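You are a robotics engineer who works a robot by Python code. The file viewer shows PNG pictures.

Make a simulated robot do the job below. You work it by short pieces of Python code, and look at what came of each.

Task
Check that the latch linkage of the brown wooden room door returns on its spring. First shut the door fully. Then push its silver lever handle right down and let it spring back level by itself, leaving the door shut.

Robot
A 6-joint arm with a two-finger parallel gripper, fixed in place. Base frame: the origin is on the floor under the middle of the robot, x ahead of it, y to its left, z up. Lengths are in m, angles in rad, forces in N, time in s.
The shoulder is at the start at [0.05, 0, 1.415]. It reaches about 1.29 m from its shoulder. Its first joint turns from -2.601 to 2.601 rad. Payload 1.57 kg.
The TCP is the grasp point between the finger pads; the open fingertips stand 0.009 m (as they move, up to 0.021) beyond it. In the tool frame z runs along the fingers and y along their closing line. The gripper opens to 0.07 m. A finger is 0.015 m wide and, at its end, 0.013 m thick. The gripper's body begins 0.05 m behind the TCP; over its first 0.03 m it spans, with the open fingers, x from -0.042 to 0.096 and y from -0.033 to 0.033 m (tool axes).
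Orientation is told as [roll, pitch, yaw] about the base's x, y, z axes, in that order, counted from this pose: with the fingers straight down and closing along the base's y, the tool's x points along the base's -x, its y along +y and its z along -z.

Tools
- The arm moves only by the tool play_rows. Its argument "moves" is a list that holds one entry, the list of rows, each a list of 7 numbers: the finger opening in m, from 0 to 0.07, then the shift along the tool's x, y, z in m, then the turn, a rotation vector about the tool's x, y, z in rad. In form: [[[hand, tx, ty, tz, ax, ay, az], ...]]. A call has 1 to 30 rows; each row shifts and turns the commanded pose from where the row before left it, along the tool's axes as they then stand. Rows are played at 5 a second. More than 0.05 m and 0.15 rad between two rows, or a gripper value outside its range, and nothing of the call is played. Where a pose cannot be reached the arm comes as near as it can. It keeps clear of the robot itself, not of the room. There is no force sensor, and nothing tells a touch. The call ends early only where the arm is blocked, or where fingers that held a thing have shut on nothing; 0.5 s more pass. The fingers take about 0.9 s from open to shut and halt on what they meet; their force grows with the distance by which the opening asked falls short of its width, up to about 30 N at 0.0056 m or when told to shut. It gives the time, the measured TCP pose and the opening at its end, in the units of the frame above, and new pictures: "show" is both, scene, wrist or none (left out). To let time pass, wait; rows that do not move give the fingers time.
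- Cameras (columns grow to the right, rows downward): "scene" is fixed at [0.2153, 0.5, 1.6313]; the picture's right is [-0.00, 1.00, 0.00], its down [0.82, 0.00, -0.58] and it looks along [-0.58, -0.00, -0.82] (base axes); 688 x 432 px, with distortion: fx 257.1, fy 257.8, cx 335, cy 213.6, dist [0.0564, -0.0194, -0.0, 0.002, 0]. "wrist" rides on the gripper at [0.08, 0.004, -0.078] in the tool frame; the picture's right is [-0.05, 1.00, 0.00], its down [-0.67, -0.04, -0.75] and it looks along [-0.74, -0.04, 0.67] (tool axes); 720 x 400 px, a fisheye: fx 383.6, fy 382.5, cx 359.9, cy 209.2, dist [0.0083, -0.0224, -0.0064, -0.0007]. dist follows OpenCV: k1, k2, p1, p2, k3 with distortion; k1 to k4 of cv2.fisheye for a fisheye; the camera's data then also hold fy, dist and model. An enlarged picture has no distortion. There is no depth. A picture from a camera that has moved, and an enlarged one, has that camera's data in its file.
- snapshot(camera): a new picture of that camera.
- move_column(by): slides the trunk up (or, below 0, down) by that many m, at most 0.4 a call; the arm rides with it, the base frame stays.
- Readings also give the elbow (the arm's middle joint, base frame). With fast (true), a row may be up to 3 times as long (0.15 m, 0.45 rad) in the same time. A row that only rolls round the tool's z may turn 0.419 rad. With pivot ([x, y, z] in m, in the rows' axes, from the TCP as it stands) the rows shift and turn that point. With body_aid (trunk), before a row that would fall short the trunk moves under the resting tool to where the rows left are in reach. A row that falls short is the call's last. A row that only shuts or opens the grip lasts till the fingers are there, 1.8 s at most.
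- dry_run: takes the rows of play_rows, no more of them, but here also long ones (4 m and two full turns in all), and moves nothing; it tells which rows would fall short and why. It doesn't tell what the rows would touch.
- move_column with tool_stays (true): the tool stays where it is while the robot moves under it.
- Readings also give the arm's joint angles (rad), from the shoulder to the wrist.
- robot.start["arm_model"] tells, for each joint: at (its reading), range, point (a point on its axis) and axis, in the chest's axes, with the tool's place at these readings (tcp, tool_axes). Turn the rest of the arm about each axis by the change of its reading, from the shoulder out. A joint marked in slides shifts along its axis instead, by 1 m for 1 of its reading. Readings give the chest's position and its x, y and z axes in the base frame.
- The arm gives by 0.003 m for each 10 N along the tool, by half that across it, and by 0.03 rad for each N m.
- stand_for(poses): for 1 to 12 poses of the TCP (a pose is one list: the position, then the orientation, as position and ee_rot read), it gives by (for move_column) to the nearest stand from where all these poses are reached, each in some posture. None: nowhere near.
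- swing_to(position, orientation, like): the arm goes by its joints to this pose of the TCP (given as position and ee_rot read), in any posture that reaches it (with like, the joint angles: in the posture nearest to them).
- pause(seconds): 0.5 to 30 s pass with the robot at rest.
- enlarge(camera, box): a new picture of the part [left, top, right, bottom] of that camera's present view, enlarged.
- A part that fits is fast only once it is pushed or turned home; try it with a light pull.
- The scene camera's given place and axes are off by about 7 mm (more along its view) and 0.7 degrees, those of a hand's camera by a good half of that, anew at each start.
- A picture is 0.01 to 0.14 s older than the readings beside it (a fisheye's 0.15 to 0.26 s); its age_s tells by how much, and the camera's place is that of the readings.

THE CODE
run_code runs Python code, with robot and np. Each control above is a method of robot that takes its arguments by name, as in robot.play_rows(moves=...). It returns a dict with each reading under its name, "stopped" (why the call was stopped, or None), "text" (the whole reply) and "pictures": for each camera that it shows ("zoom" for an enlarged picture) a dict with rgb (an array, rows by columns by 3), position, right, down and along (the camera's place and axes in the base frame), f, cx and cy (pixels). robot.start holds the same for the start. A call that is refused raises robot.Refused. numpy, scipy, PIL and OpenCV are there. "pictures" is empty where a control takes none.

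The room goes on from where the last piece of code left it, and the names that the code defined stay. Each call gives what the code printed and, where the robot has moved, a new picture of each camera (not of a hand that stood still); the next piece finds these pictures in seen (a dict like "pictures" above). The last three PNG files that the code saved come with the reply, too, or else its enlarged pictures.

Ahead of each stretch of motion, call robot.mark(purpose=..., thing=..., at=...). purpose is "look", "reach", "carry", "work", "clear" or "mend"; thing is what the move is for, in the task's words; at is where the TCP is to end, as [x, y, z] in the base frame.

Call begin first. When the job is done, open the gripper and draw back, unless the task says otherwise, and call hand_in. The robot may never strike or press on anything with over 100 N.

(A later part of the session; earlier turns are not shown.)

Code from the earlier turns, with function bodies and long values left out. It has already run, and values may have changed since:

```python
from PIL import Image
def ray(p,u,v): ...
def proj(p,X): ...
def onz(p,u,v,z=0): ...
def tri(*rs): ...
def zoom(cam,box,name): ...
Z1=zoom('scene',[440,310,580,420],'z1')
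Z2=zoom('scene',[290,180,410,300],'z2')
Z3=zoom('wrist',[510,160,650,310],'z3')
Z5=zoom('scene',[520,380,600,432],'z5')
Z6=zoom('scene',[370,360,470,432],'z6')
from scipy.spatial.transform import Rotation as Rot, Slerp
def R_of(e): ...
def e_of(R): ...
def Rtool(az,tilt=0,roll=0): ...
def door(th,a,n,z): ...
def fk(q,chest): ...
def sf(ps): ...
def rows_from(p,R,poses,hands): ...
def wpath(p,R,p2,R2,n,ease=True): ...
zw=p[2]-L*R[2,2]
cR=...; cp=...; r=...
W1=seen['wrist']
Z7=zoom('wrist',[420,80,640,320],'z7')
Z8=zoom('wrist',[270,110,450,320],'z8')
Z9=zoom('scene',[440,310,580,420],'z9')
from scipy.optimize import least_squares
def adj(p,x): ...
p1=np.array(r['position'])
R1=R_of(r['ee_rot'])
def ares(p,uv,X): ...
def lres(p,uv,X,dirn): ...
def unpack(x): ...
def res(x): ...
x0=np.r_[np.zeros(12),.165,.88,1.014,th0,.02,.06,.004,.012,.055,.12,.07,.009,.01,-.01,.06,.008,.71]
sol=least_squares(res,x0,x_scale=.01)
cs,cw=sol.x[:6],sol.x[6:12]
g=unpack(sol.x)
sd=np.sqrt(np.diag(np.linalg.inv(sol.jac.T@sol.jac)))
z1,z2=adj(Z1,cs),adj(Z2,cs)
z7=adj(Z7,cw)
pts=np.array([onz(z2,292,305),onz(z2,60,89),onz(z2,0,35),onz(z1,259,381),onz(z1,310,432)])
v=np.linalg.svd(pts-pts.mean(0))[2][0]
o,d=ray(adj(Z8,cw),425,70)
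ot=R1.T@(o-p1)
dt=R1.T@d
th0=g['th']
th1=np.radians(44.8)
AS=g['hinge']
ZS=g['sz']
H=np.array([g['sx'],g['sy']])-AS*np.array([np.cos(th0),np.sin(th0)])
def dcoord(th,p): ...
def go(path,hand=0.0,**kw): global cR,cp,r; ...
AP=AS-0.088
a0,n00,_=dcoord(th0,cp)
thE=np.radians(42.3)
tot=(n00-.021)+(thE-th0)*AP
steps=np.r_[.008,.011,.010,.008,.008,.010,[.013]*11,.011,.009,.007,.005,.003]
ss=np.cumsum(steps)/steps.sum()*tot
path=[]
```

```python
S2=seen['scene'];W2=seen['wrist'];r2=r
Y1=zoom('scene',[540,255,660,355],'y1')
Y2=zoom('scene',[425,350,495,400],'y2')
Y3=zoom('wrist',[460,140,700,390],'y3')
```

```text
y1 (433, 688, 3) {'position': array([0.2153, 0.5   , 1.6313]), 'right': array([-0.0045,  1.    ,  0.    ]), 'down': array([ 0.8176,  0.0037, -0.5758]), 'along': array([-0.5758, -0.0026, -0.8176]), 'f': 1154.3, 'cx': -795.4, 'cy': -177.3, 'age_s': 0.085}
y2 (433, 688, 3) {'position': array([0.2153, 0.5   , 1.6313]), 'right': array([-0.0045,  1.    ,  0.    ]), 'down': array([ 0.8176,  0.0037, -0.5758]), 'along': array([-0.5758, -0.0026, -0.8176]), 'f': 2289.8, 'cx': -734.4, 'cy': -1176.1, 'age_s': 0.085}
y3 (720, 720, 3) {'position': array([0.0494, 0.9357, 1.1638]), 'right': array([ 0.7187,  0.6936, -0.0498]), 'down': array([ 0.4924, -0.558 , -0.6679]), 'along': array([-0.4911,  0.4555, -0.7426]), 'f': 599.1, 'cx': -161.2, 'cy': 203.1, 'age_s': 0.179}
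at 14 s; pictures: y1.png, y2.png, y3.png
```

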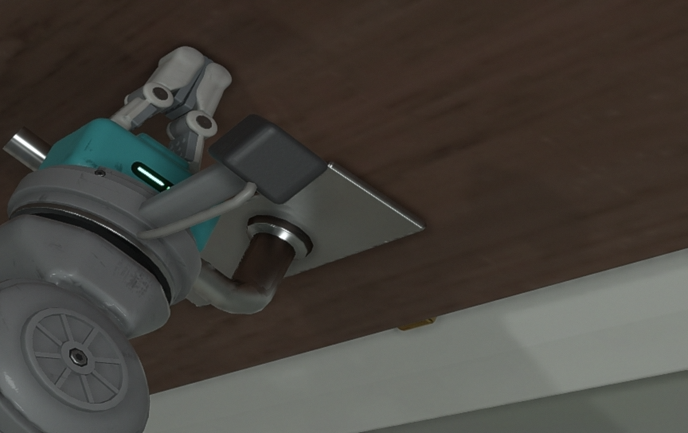

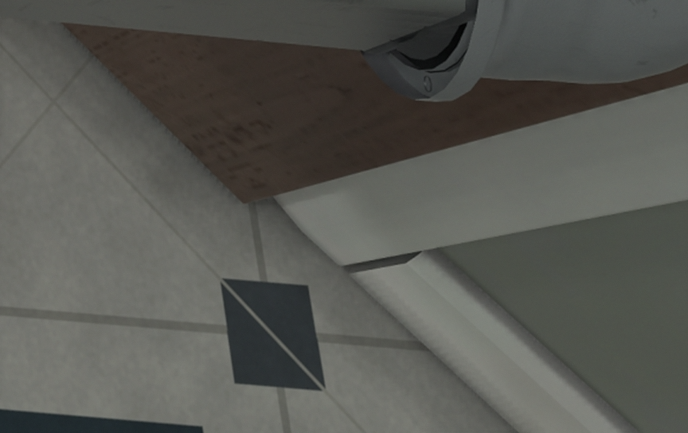

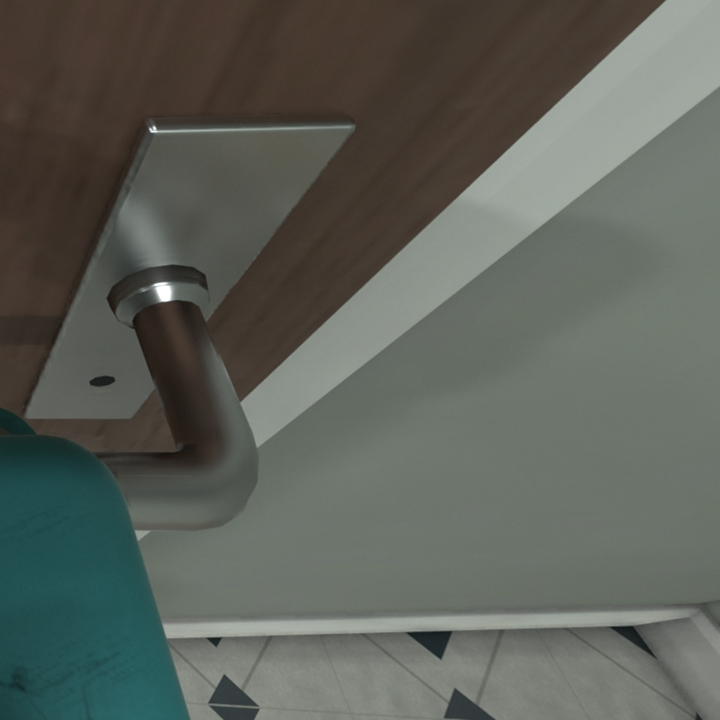

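```python
y1,y2,y3=adj(Y1,cs),adj(Y2,cs),adj(Y3,cw)
for n,uv,z in [('door corner',(246,203),.0075),('door bottom',(68,27),.0075),('arch in',(274,198),0),('arch mid',(297,227),0),('arch out',(342,266),0),('skirt',(350,274),0),('skirt2',(520,430),0)]:
    print(n,dcoord(th1,onz(y2,*uv,z)))
for n,uv,z in [('door foot',(327,326),.0075),('arch in',(318,324),0),('arch out',(296,308),0),('skirt',(292,305),0),('skirt2',(60,89),0)]:
    print(n,dcoord(th1,onz(z2,*uv,z)))
zt=ZS+g['pt']
for n,a,b in [('A',(329,165),(149,130)),('B',(423,230),(355,127))]:
    print(n,dcoord(thE,onz(y1,*a,zt)),dcoord(thE,onz(y3,*b,zt)),dcoord(thE,tri(ray(y1,*a),ray(y3,*b))[0]))
print(dcoord(thE,r['position']),dcoord(thE,onz(y1,11,143,ZS)))
Y4=zoom('scene',[598,315,648,345],'y4')
```

```text
door corner [0.7752 0.0298 0.0075]
door bottom [0.6446 0.025  0.0075]
arch in [0.7875 0.0129 0.    ]
arch mid [0.8054 0.0165 0.    ]
arch out [0.8351 0.0152 0.    ]
skirt [0.8406 0.0155 0.    ]
skirt2 [ 0.9501  0.0147 -0.    ]
door foot [-0.0006  0.0022  0.0075]
arch in [-0.0172  0.0086  0.    ]
arch out [-0.0684  0.0148  0.    ]
skirt [-0.078   0.0159  0.    ]
skirt2 [-0.7982  0.0146  0.    ]
A [ 0.6926 -0.001   1.0779] [0.6886 0.0063 1.0779] [ 0.7005 -0.0163  1.0599]
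B [0.7334 0.0003 1.0779] [0.7286 0.0066 1.0779] [ 0.7357 -0.0021  1.0727]
[0.6259 0.0214 1.0849] [0.5966 0.0546 1.0167]
y4 (433, 688, 3) {'position': array([0.2153, 0.5   , 1.6313]), 'right': array([-0.0045,  1.    ,  0.    ]), 'down': array([ 0.8176,  0.0037, -0.5758]), 'along': array([-0.5758, -0.0026, -0.8176]), 'f': 3747.3, 'cx': -3664.4, 'cy': -1403.6, 'age_s': 0.085}
at 14 s; pictures: y4.png
```

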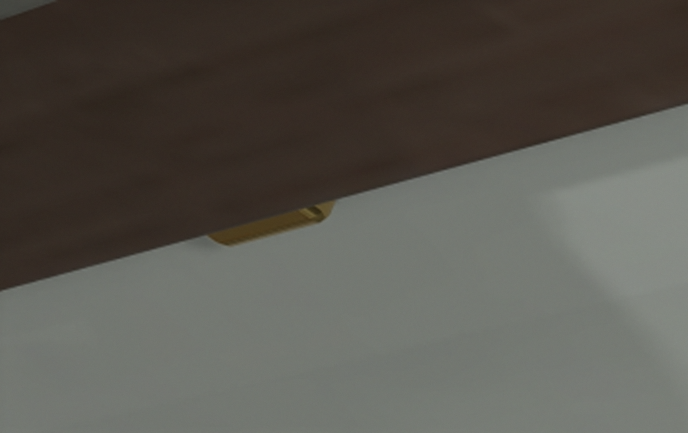

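```python
path=[(door(thE+d/AP,AP,.021,zw),cR) for d in np.cumsum([.003,.004,.004,.004,.003,.003,.002,.002])]
thC=thE+.025/AP
robot.mark(purpose='work',thing='brown wooden room door',at=[float(x) for x in path[-1][0]])
go(path)
def zoom(cam,box,name):
    p=robot.enlarge(camera=cam,box=box)['pictures']['zoom'];Image.fromarray(p['rgb']).save(name+'.png');return p
X1=zoom('scene',[540,255,660,355],'x1')
X2=zoom('scene',[425,350,495,400],'x2')
X3=zoom('wrist',[460,140,700,390],'x3')
```

```text
t: 15.5
position: [-0.0174, 0.9966, 1.0847]
ee_rot: [0.847, 1.565, 0.05]
opening: 0.0
joint angles: [-1.499, 0.0, 0.208, 0.18, 1.564, -0.845, 1.571]
elbow: [0.1064, 0.7664, 1.0834]
joints allow a turn about the tool's z of: [1.396, -4.538]
trunk travel left (down, up): [-0.58, 0.39]
chest position: [0.0002, -0.0005, 1.0854]
chest axes: [[1.0, 0.0001, -0.0013], [-0.0001, 1.0, 0.0011], [0.0013, -0.0011, 1.0]]
cmd [-0.0257  1.0083  1.086 ] err tool [-0.0013 -0.0022 -0.0142] rot [ 0.0019 -0.0038 -0.0043]
at 16 s; pictures: scene, wrist, x1.png, x2.png, x3.png
```

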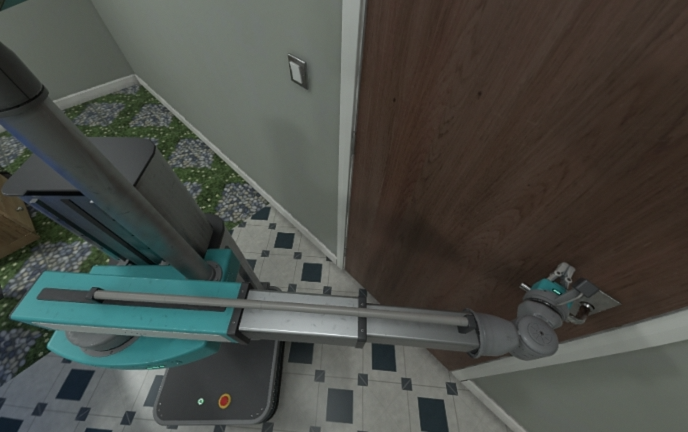

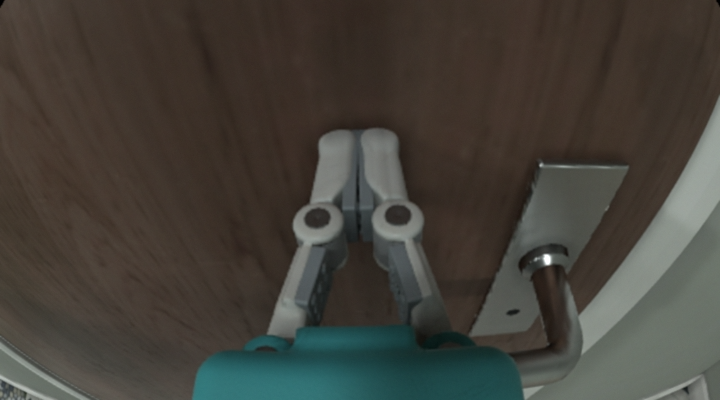

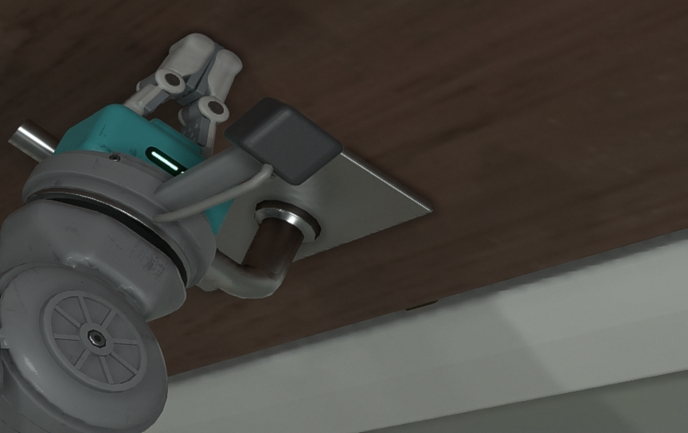

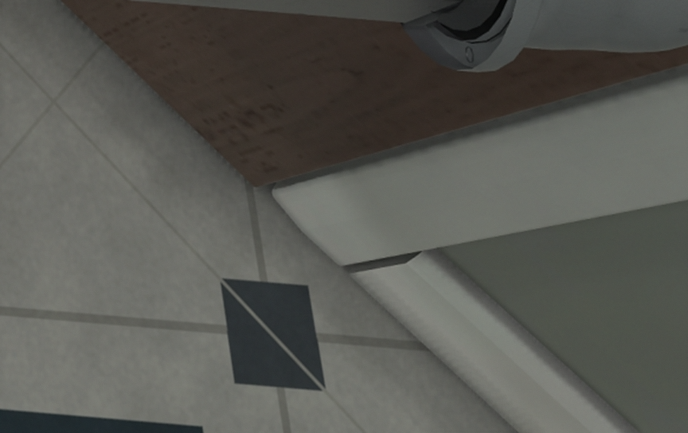

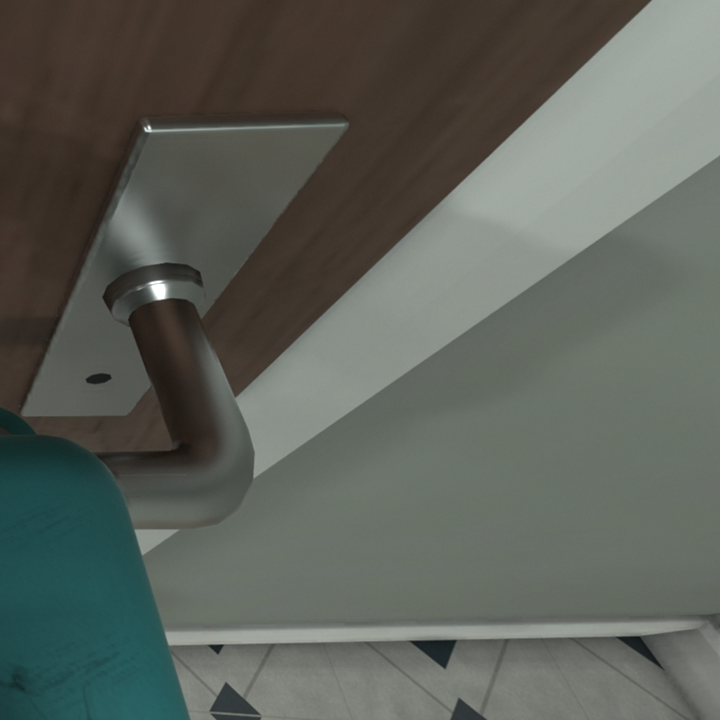

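```python
r3=r;x2=adj(X2,cs)
for n,uv,z in [('door corner',(253,187),.0075),('door bottom',(64,3),.0075),('arch in',(272,190),0)]:
    print(n,dcoord(th1,onz(x2,*uv,z)))
X4=zoom('scene',[598,313,648,343],'x4')
im=X4['rgb'].astype(float);im=np.clip((im/160)**0.7*255,0,255).astype(np.uint8)
Image.fromarray(im[130:310,150:450]).resize((1200,720),Image.BICUBIC).save('x4b.png')
X5=zoom('scene',[325,245,375,285],'x5')
print(fk(r['joint angles'],r['chest position'])[0],r['position'])
```

```text
door corner [0.7737 0.0193 0.0075]
door bottom [0.6351 0.0152 0.0075]
arch in [0.7844 0.01   0.    ]
[-0.0173  0.9983  1.0846] [-0.0174, 0.9966, 1.0847]
at 16 s; pictures: x4.png, x4b.png, x5.png
```

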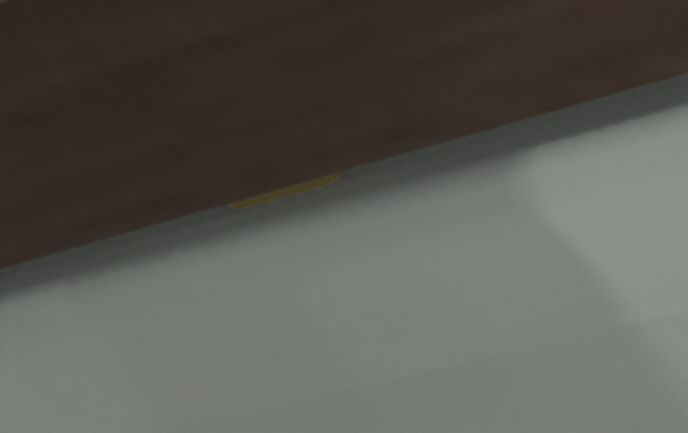

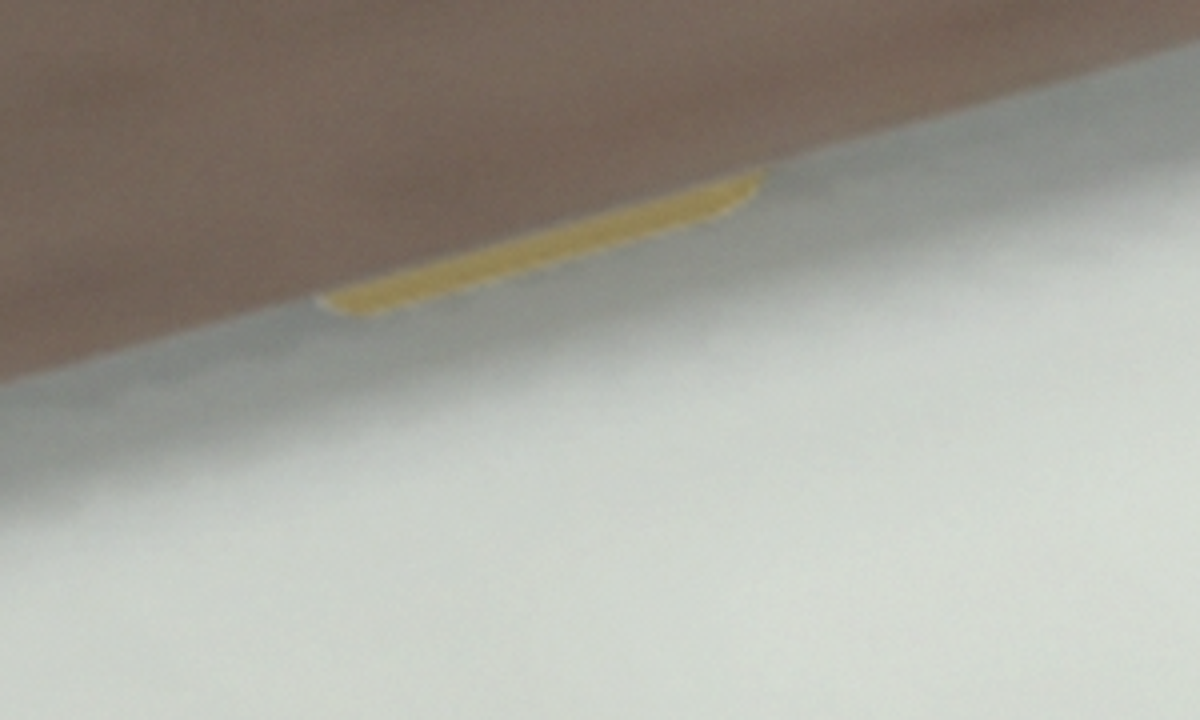

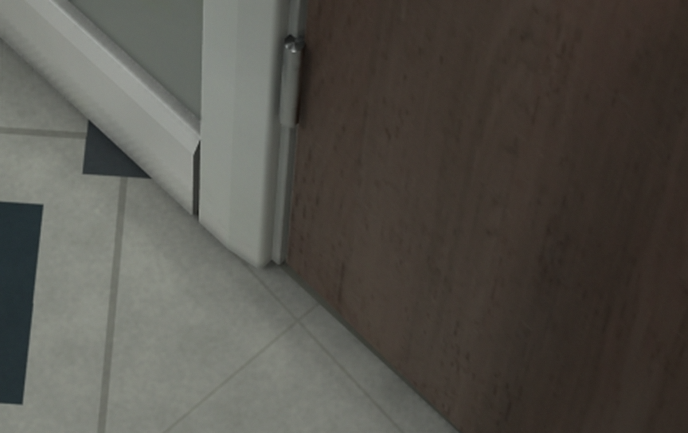

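```python
x5=adj(X5,cs)
for n,uv,z in [('door foot',(286,264),.0075),('door bottom',(462,432),.0075),('arch out',(200,220),0),('arch in',(262,268),0),('jamb',(275,262),0)]:
    print(n,dcoord(th1,onz(x5,*uv,z)))
def onn(p,uv,th,nn):
    o,d=ray(p,*uv);nv=np.array([np.sin(th),-np.cos(th),0]);t=(nn-(o-np.r_[H,0])@nv)/(d@nv);return dcoord(th,o+t*d)
thN=thE+.0105/AP
for nm,p,th,edge,b in [('open',Z5,th0,(330,240.5),[(298,261),(350,262)]),('near',Y4,thE,(270,217),[(226,246),(322,223)]),('now',X4,thN,(285,189),[(238,209),(330,186)])]:
    p=adj(p,cs);e=onn(p,edge,th,0)
    print(nm,e)
    for D in (.006,.01,.014): print('  ',D,[onn(p,uv,th,-D)-[e[0],0,0] for uv in b])
p=adj(X4,cs)
for uv in [(450,152),(450,165),(450,180)]: print(uv,[onn(p,uv,th1,nn)[0] for nn in (0,.005,.01)])
```

```text
door foot [-0.0066  0.0005  0.0075]
door bottom [0.1404 0.0032 0.0075]
arch out [-0.0667  0.0148  0.    ]
arch in [-0.0173  0.0103  0.    ]
jamb [-0.0144  0.0018  0.    ]
open [0.7756 0.     1.0325]
   0.006 [array([ 0.007 , -0.006 ,  1.0069]), array([ 0.007 , -0.006 ,  1.0239])]
   0.01 [array([ 0.0089, -0.01  ,  1.0002]), array([ 0.0089, -0.01  ,  1.0175])]
   0.014 [array([ 0.0108, -0.014 ,  0.9935]), array([ 0.0108, -0.014 ,  1.011 ])]
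near [0.7723 0.     1.0233]
   0.006 [array([ 0.0059, -0.006 ,  1.0053]), array([ 0.0063, -0.006 ,  1.0221])]
   0.01 [array([ 0.0082, -0.01  ,  1.0007]), array([ 0.0086, -0.01  ,  1.0176])]
   0.014 [array([ 0.0106, -0.014 ,  0.9961]), array([ 0.0109, -0.014 ,  1.0131])]
now [0.7726 0.     1.0209]
   0.006 [array([ 0.0045, -0.006 ,  1.0044]), array([ 0.0049, -0.006 ,  1.0204])]
   0.01 [array([ 0.0068, -0.01  ,  0.9998]), array([ 0.0073, -0.01  ,  1.016 ])]
   0.014 [array([ 0.0092, -0.014 ,  0.9953]), array([ 0.0096, -0.014 ,  1.0116])]
(450, 152) [np.float64(0.7867355672745361), np.float64(0.7836018060331373), np.float64(0.7804680447917384)]
(450, 165) [np.float64(0.7886066578841742), np.float64(0.7854559783541576), np.float64(0.7823052988241413)]
(450, 180) [np.float64(0.7907752502973718), np.float64(0.7876049624853455), np.float64(0.7844346746733193)]
at 16 s; pictures: none, as the robot has not moved
```

```python
path=[(door(thC+d/AP,AP,.021,zw),cR) for d in np.cumsum([.0025,.0025])]
thC+=.005/AP
robot.mark(purpose='work',thing='brown wooden room door',at=[float(x) for x in door(th1,AP,.021,zw)])
go(path);print(dcoord(th1,r['position']))
X6=zoom('scene',[598,313,648,343],'x6')
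X7=zoom('scene',[425,350,495,400],'x7')
```

```text
t: 16.2
position: [-0.0183, 0.9993, 1.0855]
ee_rot: [0.772, 1.565, -0.024]
opening: 0.0
joint angles: [-1.501, 0.0, 0.209, 0.182, 1.564, -0.843, 1.573]
elbow: [0.1039, 0.7693, 1.0862]
joints allow a turn about the tool's z of: [1.396, -4.538]
trunk travel left (down, up): [-0.58, 0.39]
chest position: [0.0005, -0.0007, 1.0854]
chest axes: [[1.0, 0.0, -0.0017], [0.0, 1.0, 0.0013], [0.0017, -0.0013, 1.0]]
cmd [-0.0291  1.012   1.086 ] err tool [-0.0005 -0.0011 -0.0166] rot [ 0.0029 -0.0041 -0.004 ]
[0.625  0.0349 1.0855]
at 16 s; pictures: scene, wrist, x6.png, x7.png
```

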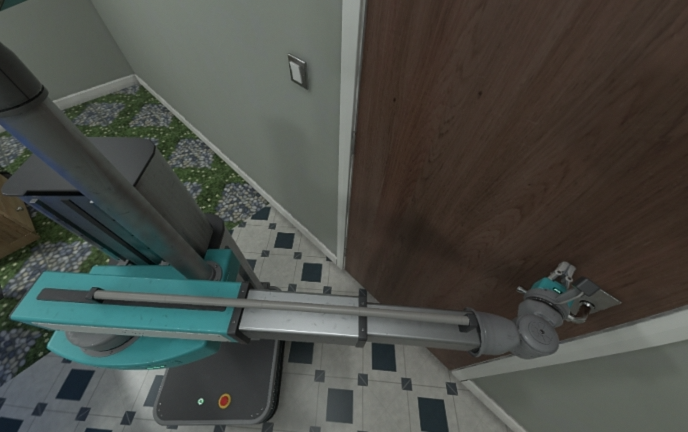

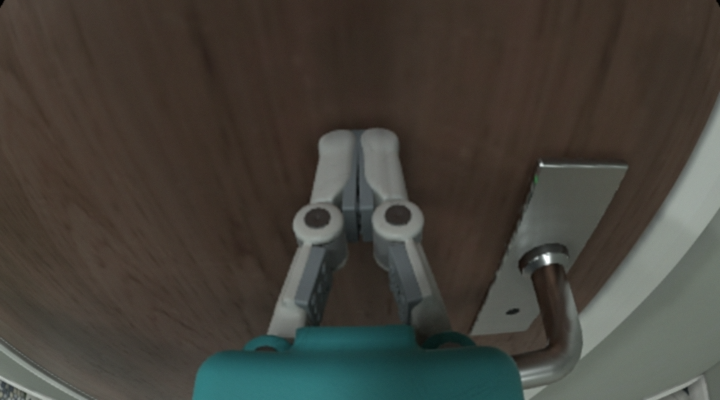

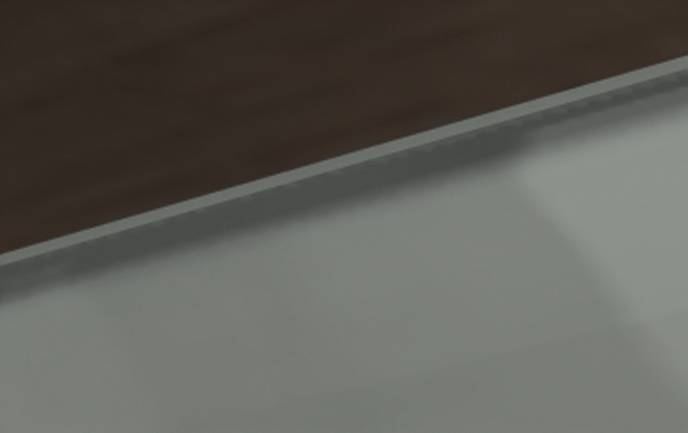

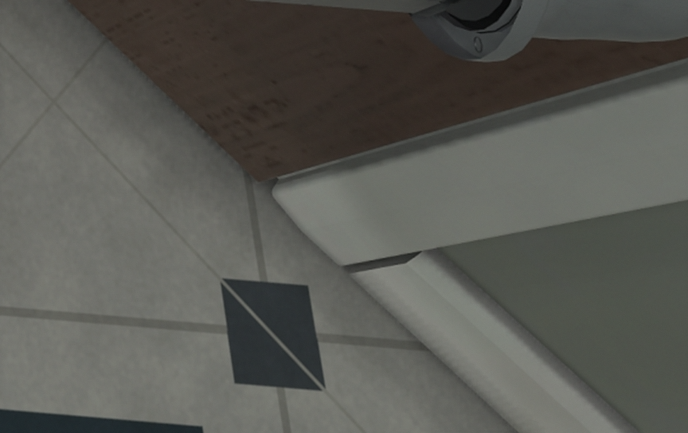

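```python
print(dcoord(th1,onz(adj(X7,cs),258,182,.0075)))
path=[(door(thC+d/AP,AP,.021,zw),cR) for d in np.cumsum([.002,.002])]
thC+=.004/AP
go(path);print(dcoord(th1,r['position']),dcoord(th1,cp))
X8=zoom('scene',[598,313,648,343],'x8')
X9=zoom('scene',[425,350,495,400],'x9')
X10=zoom('wrist',[460,140,700,390],'x10')
```

```text
[0.7745 0.0148 0.0075]
t: 17.0
position: [-0.0185, 0.9995, 1.0855]
ee_rot: [0.696, 1.565, -0.102]
opening: 0.0
joint angles: [-1.503, 0.0, 0.209, 0.182, 1.562, -0.843, 1.573]
elbow: [0.1044, 0.769, 1.0848]
joints allow a turn about the tool's z of: [1.396, -4.538]
trunk travel left (down, up): [-0.58, 0.39]
chest position: [0.0019, -0.0015, 1.0849]
chest axes: [[1.0, 0.0, -0.002], [0.0, 1.0, 0.0015], [0.002, -0.0015, 1.0]]
cmd [-0.0318  1.0149  1.086 ] err tool [-0.0005 -0.0012 -0.0203] rot [ 0.0009 -0.0044 -0.0037]
[0.625  0.0346 1.0855] [0.6264 0.0143 1.086 ]
at 17 s; pictures: scene, wrist, x8.png, x9.png, x10.png
```

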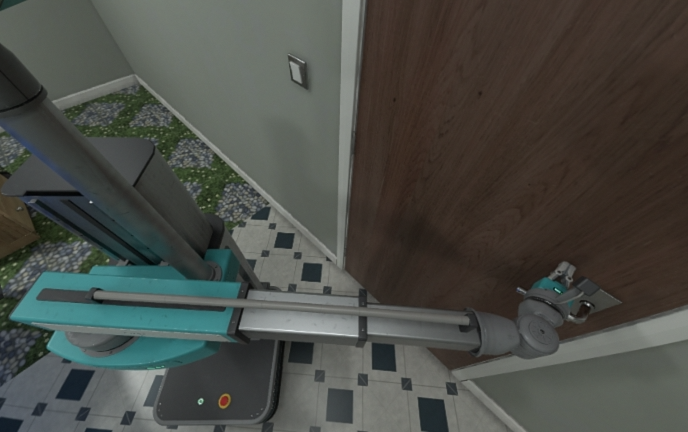

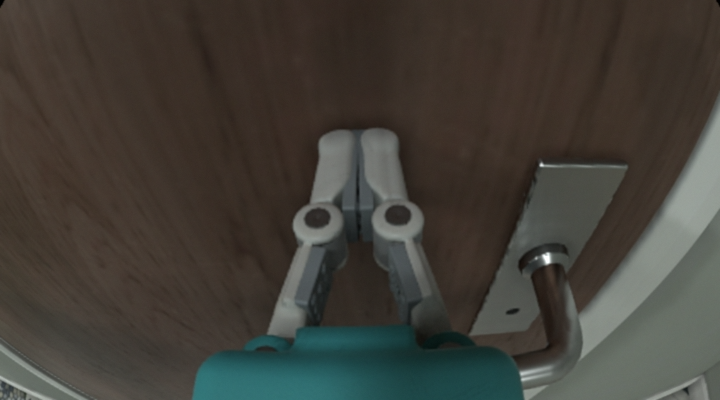

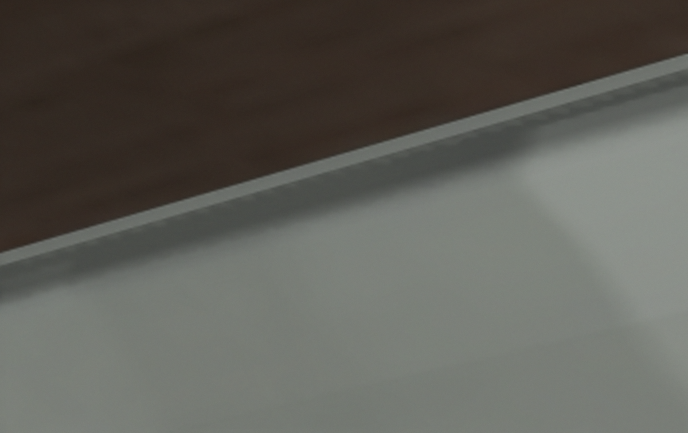

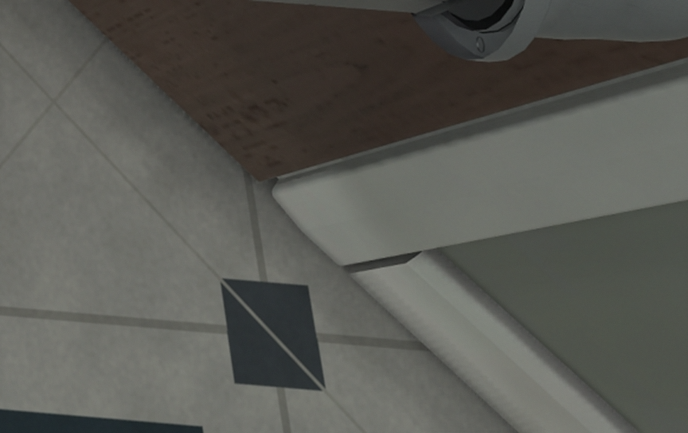

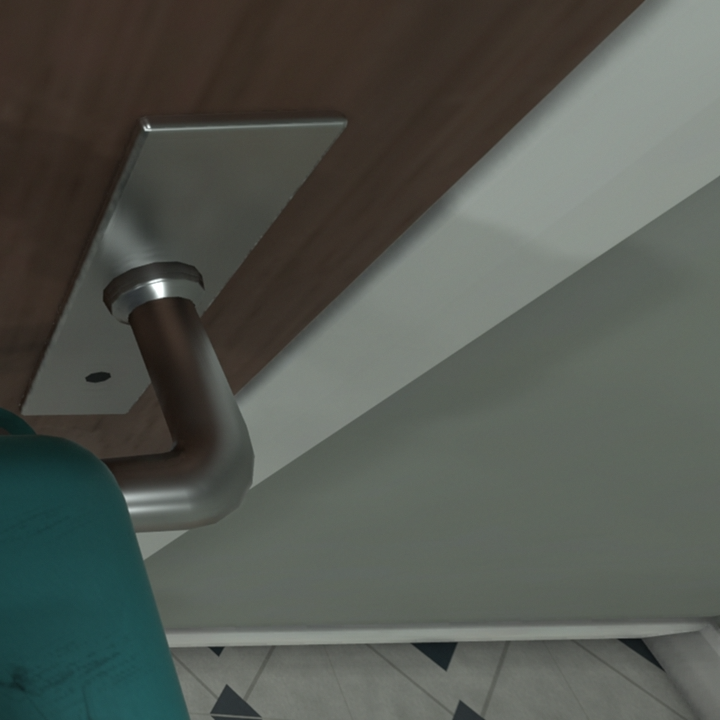

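```python
X11=zoom('scene',[540,255,660,355],'x11')
X12=zoom('scene',[495,265,555,305],'x12')
def lever_from_tip(p,uv,th):
    q=onn(adj(p,cs),uv,th,g['nl']);return q,np.degrees(np.arctan2(ZS-q[2],AS-q[0])),np.hypot(ZS-q[2],AS-q[0])
def tip_px(p,th,phi,c): return proj(adj(p,c),door(th,AS-g['tip']*np.cos(phi),g['nl'],ZS-g['tip']*np.sin(phi)))[0]
thS=th1-(0.0346-.0214)/AP
print(np.degrees([thE,thN,thS]))
for ph in (0,5,10,15,20,25): print(ph,tip_px(Y1,thE,np.radians(ph),cs),tip_px(X1,thN,np.radians(ph),cs),tip_px(X11,thS,np.radians(ph),cs),tip_px(X12,thS,np.radians(ph),cs))
```

```text
[42.3    43.2608 43.5922]
0 [ 12.7749 145.7306] [ 22.6951 134.7799] [ 26.0229 130.9775] [331.1616 210.0592]
5 [  2.9853 152.883 ] [ 12.8425 142.0204] [ 16.1502 138.2482] [306.9293 227.9051]
10 [ -4.9511 160.957 ] [  4.853  150.1502] [  8.1436 146.3971] [287.2773 247.9064]
15 [-11.0568 169.8774] [ -1.2954 159.0947] [  1.9813 155.3499] [272.152  269.8806]
20 [-15.3598 179.5713] [ -5.6306 168.7817] [ -2.3644 165.0344] [261.4858 293.6511]
25 [-17.8926 189.9683] [ -8.1846 179.1414] [ -4.9253 175.3812] [255.2    319.0471]
at 17 s; pictures: x11.png, x12.png
```

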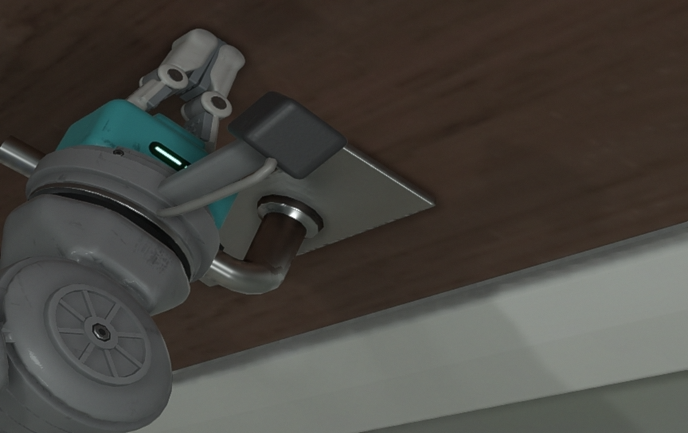

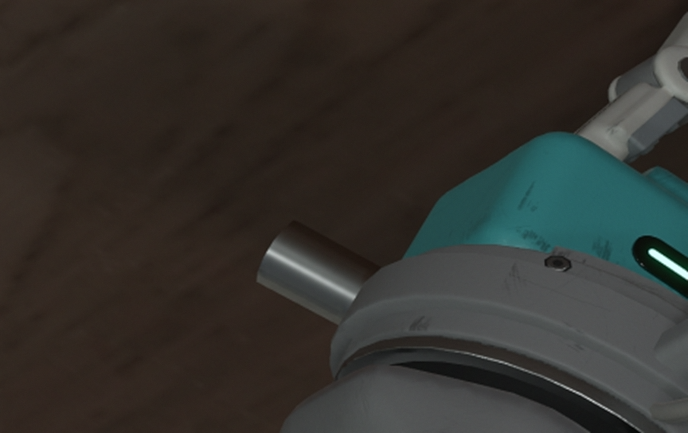

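```python
AL=AS-0.100
path=[(door(th1,AP+(AL-AP)*f,n,zw),cR) for n,f in [(.019,0),(.025,0),(.030,0),(.034,0),(.037,0),(.040,0),(.042,.3),(.0435,.7),(.044,1)]]
robot.mark(purpose='reach',thing='silver lever handle',at=[float(x) for x in door(th1,AL,.044,1.034)])
go(path);print(dcoord(th1,r['position']),dcoord(th1,cp))
V1=zoom('scene',[510,250,660,355],'v1')
V2=zoom('scene',[425,350,495,400],'v2')
V3=zoom('wrist',[460,140,700,390],'v3')
```

```text
t: 19.3
position: [-0.0191, 0.9826, 1.0857]
ee_rot: [1.29, 1.567, 0.495]
opening: 0.0
joint angles: [-1.499, 0.0, 0.199, 0.173, 1.569, -0.846, 1.567]
elbow: [0.1055, 0.75, 1.0845]
joints allow a turn about the tool's z of: [1.396, -4.538]
trunk travel left (down, up): [-0.58, 0.39]
chest position: [-0.0007, -0.0001, 1.0844]
chest axes: [[1.0, 0.0, 0.0001], [0.0, 1.0, -0.0001], [-0.0001, 0.0001, 1.0]]
cmd [-0.0196  0.9852  1.086 ] err tool [-0.0003 -0.0015 -0.0022] rot [ 0.0039 -0.001  -0.0036]
[0.6126 0.0462 1.0857] [0.6142 0.044  1.086 ]
at 19 s; pictures: scene, wrist, v1.png, v2.png, v3.png
```

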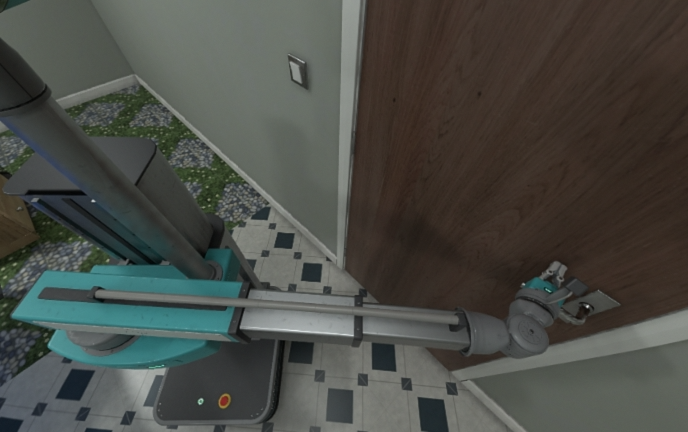

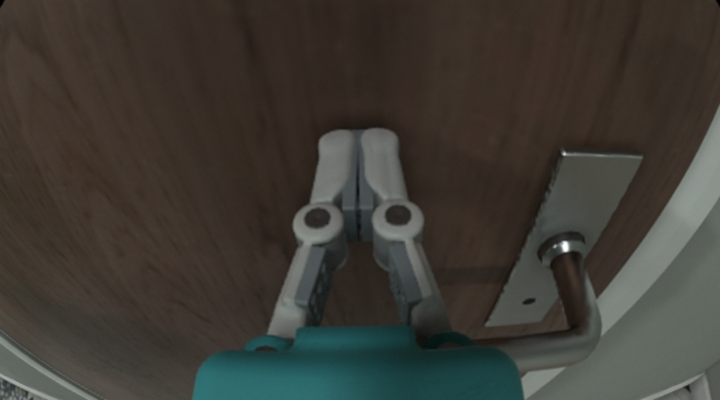

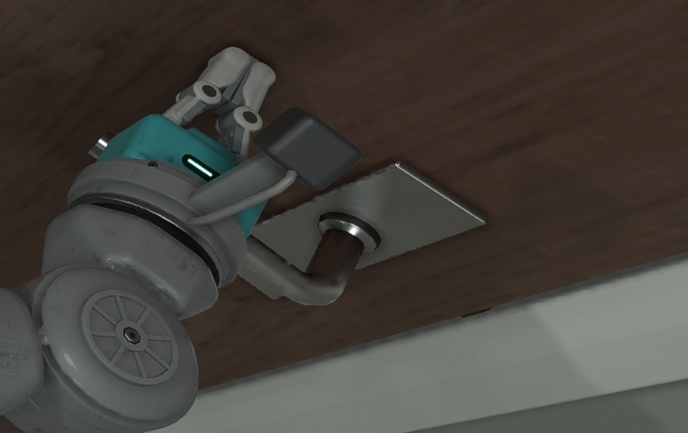

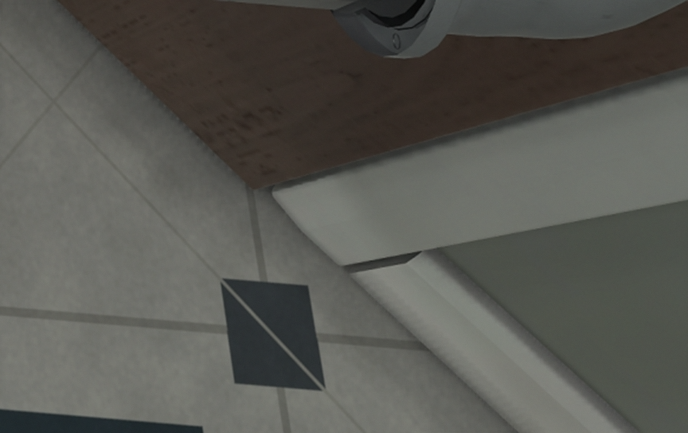

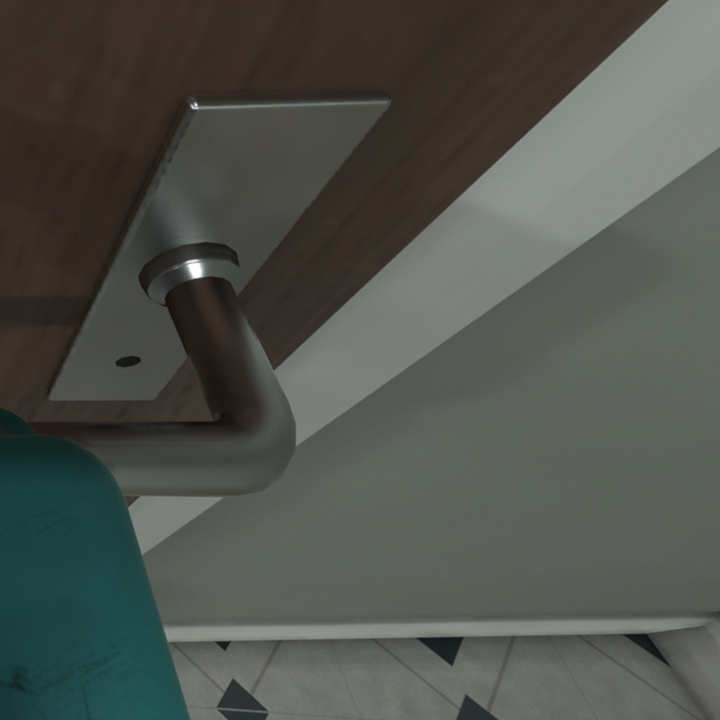

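```python
robot.mark(purpose='work',thing='silver lever handle',at=[float(x) for x in door(th1,AL,.044,0.993)])
rb=r
r=robot.move_column(by=-0.093);print(r['text'])
cp=cp+[0,0,-0.093];zw=cp[2]
print(dcoord(th1,r['position']),dcoord(th1,cp),Rot.from_matrix(cR.T@R_of(r['ee_rot'])).as_rotvec())
U1=zoom('scene',[490,260,640,365],'u1')
U2=zoom('scene',[598,313,648,343],'u2')
U3=zoom('wrist',[230,20,700,330],'u3')
```

```text
t: 20.9
position: [-0.0195, 0.9819, 0.9919]
ee_rot: [1.151, 1.565, 0.356]
opening: 0.0
joint angles: [-1.499, 0.0, 0.199, 0.171, 1.567, -0.846, 1.569]
elbow: [0.1026, 0.7495, 0.9917]
trunk travel left (down, up): [-0.487, 0.483]
chest position: [-0.0006, -0.0001, 0.9917]
chest axes: [[1.0, 0.0, 0.0002], [0.0, 1.0, 0.0002], [-0.0002, -0.0002, 1.0]]
[0.6119 0.0464 0.9919] [0.6142 0.044  0.993 ] [ 0.0039 -0.0024 -0.0053]
at 21 s; pictures: scene, wrist, u1.png, u2.png, u3.png
```

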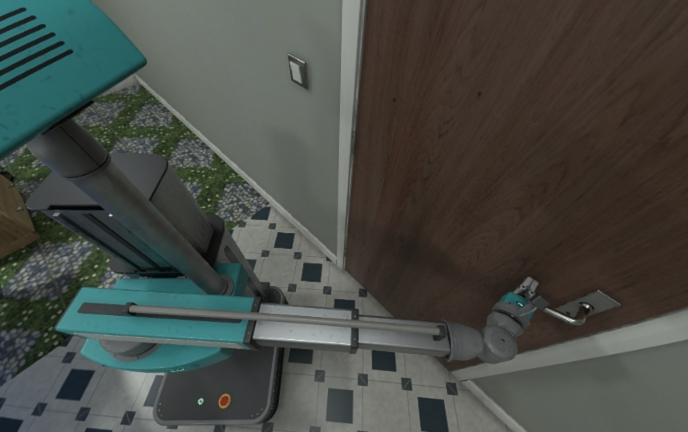

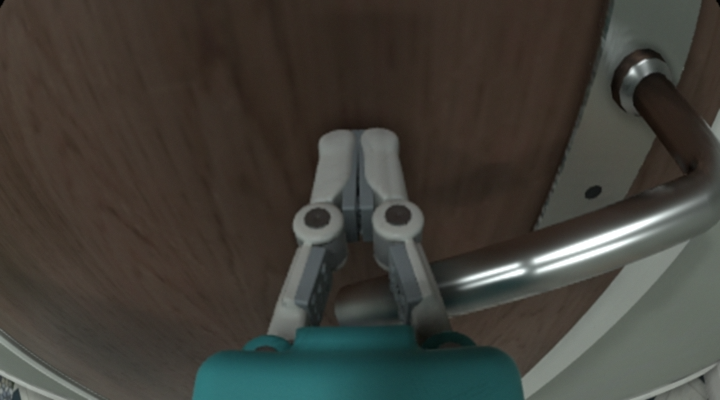

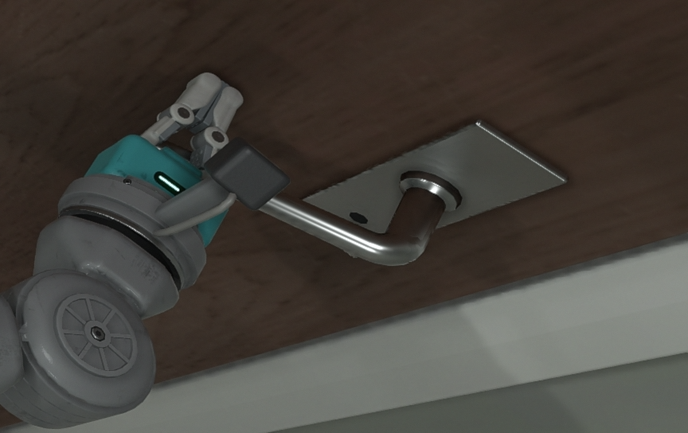

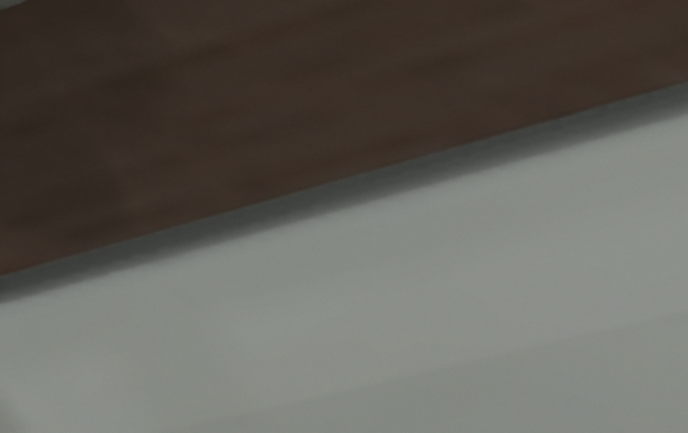

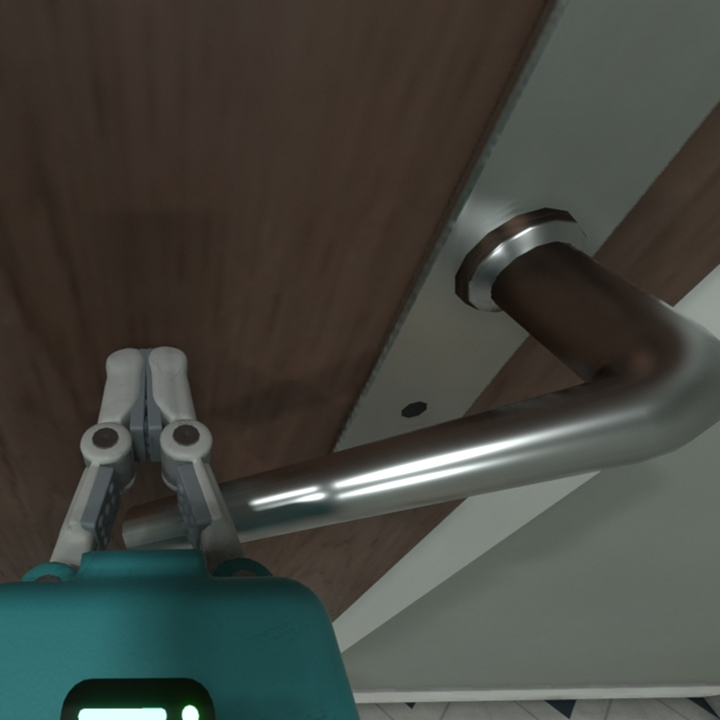

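```python
thR=thN-0.0012/AP
u3=adj(U3,cw)
for uv in [(127,530),(300,497),(550,437)]:
    q=onn(u3,uv,thR,g['nl']);print(q,np.degrees(np.arctan2(ZS-q[2],AS-q[0])),np.hypot(ZS-q[2],AS-q[0]))
path=[(door(th1,AL,n,zw),cR) for n in [.041,.037,.033,.029,.025,.022,.0195,.018]]
robot.mark(purpose='work',thing='brown wooden room door',at=[float(x) for x in door(th1,AL,.021,zw)])
go(path);print(dcoord(th1,r['position']),dcoord(th1,cp))
T1=zoom('scene',[490,260,640,365],'t1')
T2=zoom('scene',[598,313,648,343],'t2')
T3=zoom('scene',[425,350,495,400],'t3')
```

```text
[0.6056 0.0554 0.9715] 22.60585758499204 0.11755624996800647
[0.6489 0.0554 0.988 ] 23.72973652628175 0.07131362903130027
[0.6912 0.0554 1.009 ] 18.459185831470464 0.024260165508447423
t: 22.7
position: [-0.0357, 0.9988, 0.9908]
ee_rot: [1.267, 1.566, 0.472]
opening: 0.0
joint angles: [-1.52, 0.0, 0.208, 0.18, 1.567, -0.824, 1.567]
elbow: [0.0871, 0.7666, 0.9932]
joints allow a turn about the tool's z of: [1.396, -4.538]
trunk travel left (down, up): [-0.487, 0.483]
chest position: [-0.0002, -0.0002, 0.9917]
chest axes: [[1.0, 0.0, -0.0003], [0.0, 1.0, 0.0004], [0.0003, -0.0004, 1.0]]
cmd [-0.0379  1.0037  0.993 ] err tool [-0.0022 -0.0018 -0.005 ] rot [ 0.0039 -0.0014 -0.0046]
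[0.6123 0.023  0.9908] [0.6142 0.018  0.993 ]
at 23 s; pictures: scene, wrist, t1.png, t2.png, t3.png
```

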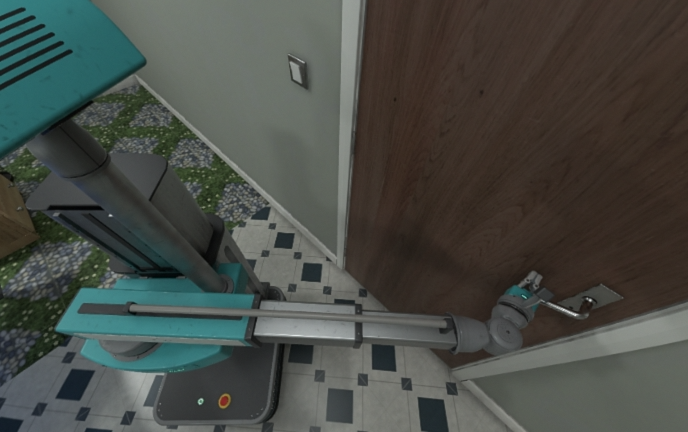

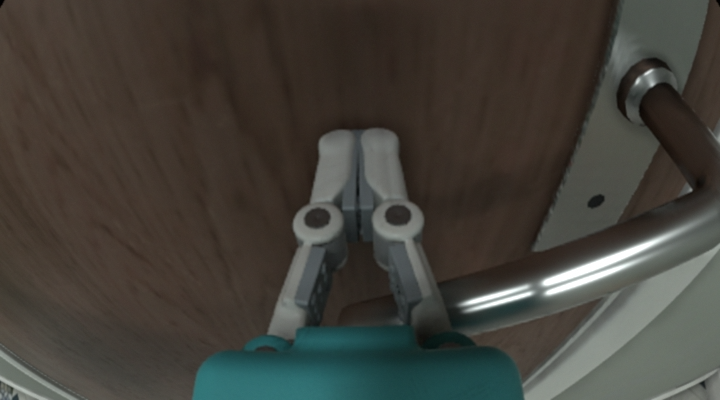

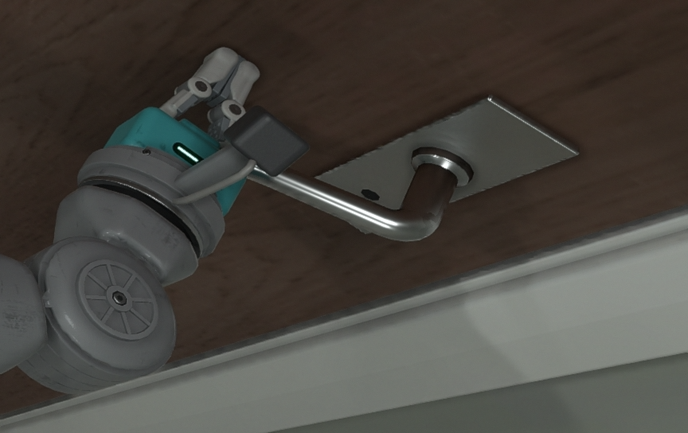

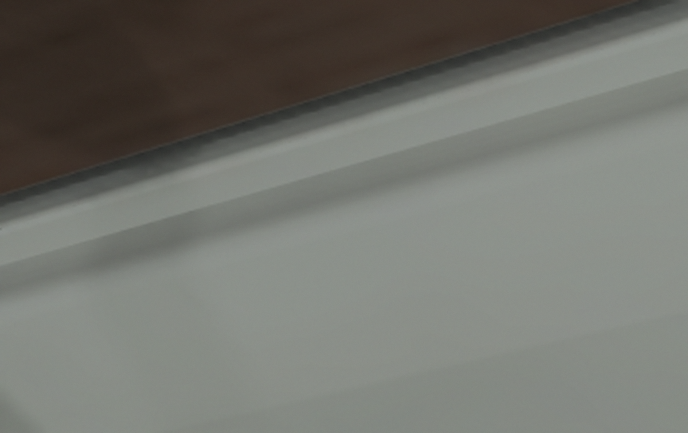

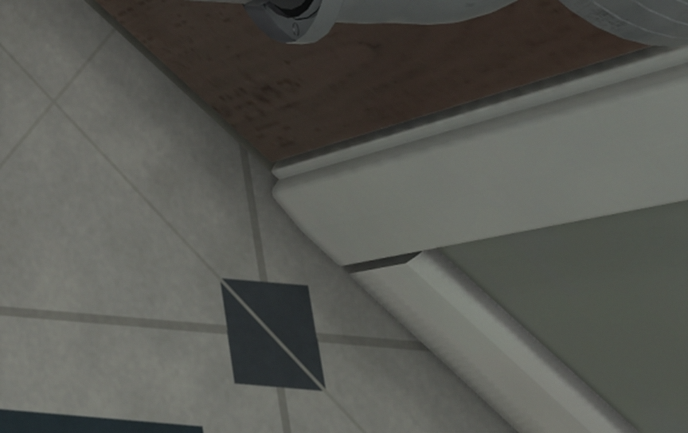

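```python
t3=adj(T3,cs)
for n,uv,z in [('door corner',(271,165),.0075),('door bottom',(92,1),.0075),('jamb',(275,178),0)]:
    print(n,dcoord(th1,onz(t3,*uv,z)))
t1,u1=adj(T1,cs),adj(U1,cs)
print(dcoord(th1,onz(t1,578,154,zt)),dcoord(th1,onz(u1,566,181,zt)),dcoord(th1,onz(y1,423,230,zt)))
T4=zoom('wrist',[520,150,720,390],'t4')
T5=zoom('wrist',[230,20,700,330],'t5')
```

```text
door corner [0.7754 0.0012 0.0075]
door bottom [0.6471 0.0016 0.0075]
jamb [0.7824 0.003  0.    ]
[0.7336 0.001  1.0779] [0.7329 0.0209 1.0779] [0.7327 0.0322 1.0779]
at 23 s; pictures: t4.png, t5.png
```

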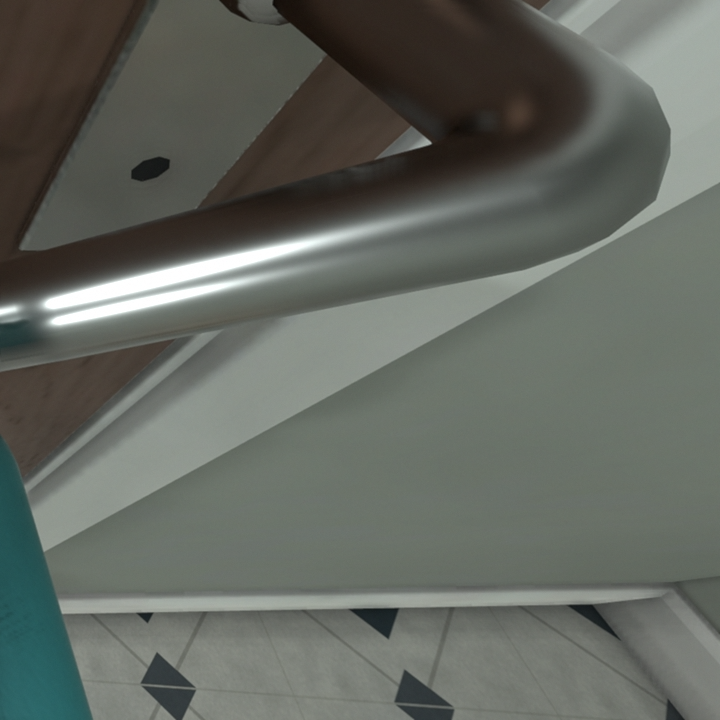

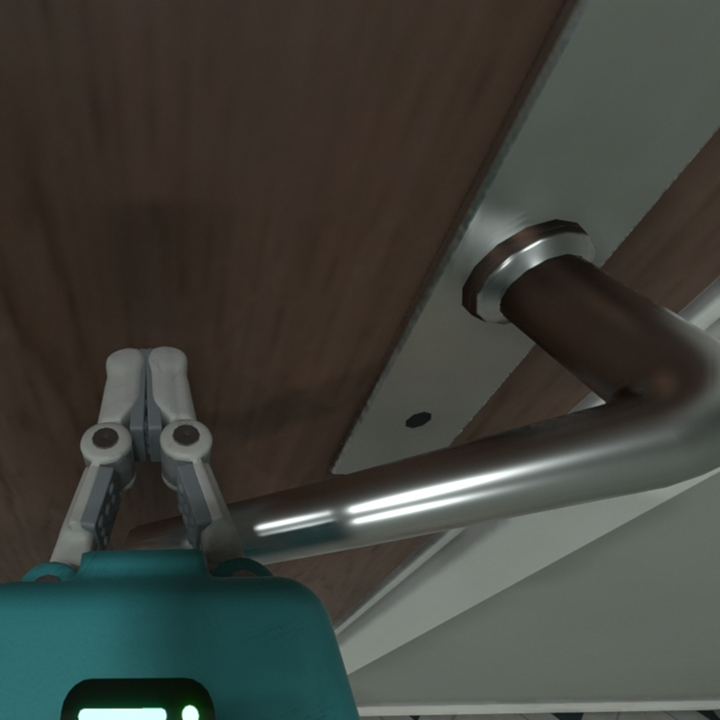

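```python
robot.mark(purpose='work',thing='silver lever handle',at=[float(x) for x in door(th1,AL,.022,zw+.05)])
go([(door(th1,AL,.0198,zw),cR)])
r=robot.move_column(by=0.05);print(r['text'])
cp=cp+[0,0,0.05];zw=cp[2]
print(dcoord(th1,r['position']),dcoord(th1,cp))
Q1=zoom('scene',[490,260,640,365],'q1')
Q2=zoom('scene',[598,313,648,343],'q2')
Q3=zoom('wrist',[400,40,720,400],'q3')
```

```text
t: 23.0
position: [-0.0357, 0.9988, 0.9908]
ee_rot: [1.262, 1.565, 0.463]
opening: 0.0
joint angles: [-1.52, 0.0, 0.208, 0.18, 1.569, -0.826, 1.567]
elbow: [0.0867, 0.7653, 0.9911]
joints allow a turn about the tool's z of: [1.396, -4.538]
trunk travel left (down, up): [-0.487, 0.483]
chest position: [-0.0003, -0.0001, 0.9918]
chest axes: [[1.0, 0.0, -0.0001], [0.0, 1.0, 0.0003], [0.0001, -0.0003, 1.0]]
cmd [-0.0366  1.0024  0.993 ] err tool [-0.0022 -0.0019 -0.0032] rot [-0.0001 -0.0018 -0.0055]
t: 24.2
position: [-0.0356, 0.9995, 1.0405]
ee_rot: [1.765, 1.568, 0.97]
opening: 0.0
joint angles: [-1.52, 0.0, 0.208, 0.18, 1.571, -0.827, 1.567]
elbow: [0.0883, 0.7689, 1.0415]
trunk travel left (down, up): [-0.537, 0.433]
chest position: [0.0001, 0.0004, 1.0414]
chest axes: [[1.0, 0.0, -0.0002], [0.0, 1.0, 0.0002], [0.0002, -0.0002, 1.0]]
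[0.6128 0.0226 1.0405] [0.6142 0.0198 1.043 ]
at 24 s; pictures: scene, wrist, q1.png, q2.png, q3.png
```

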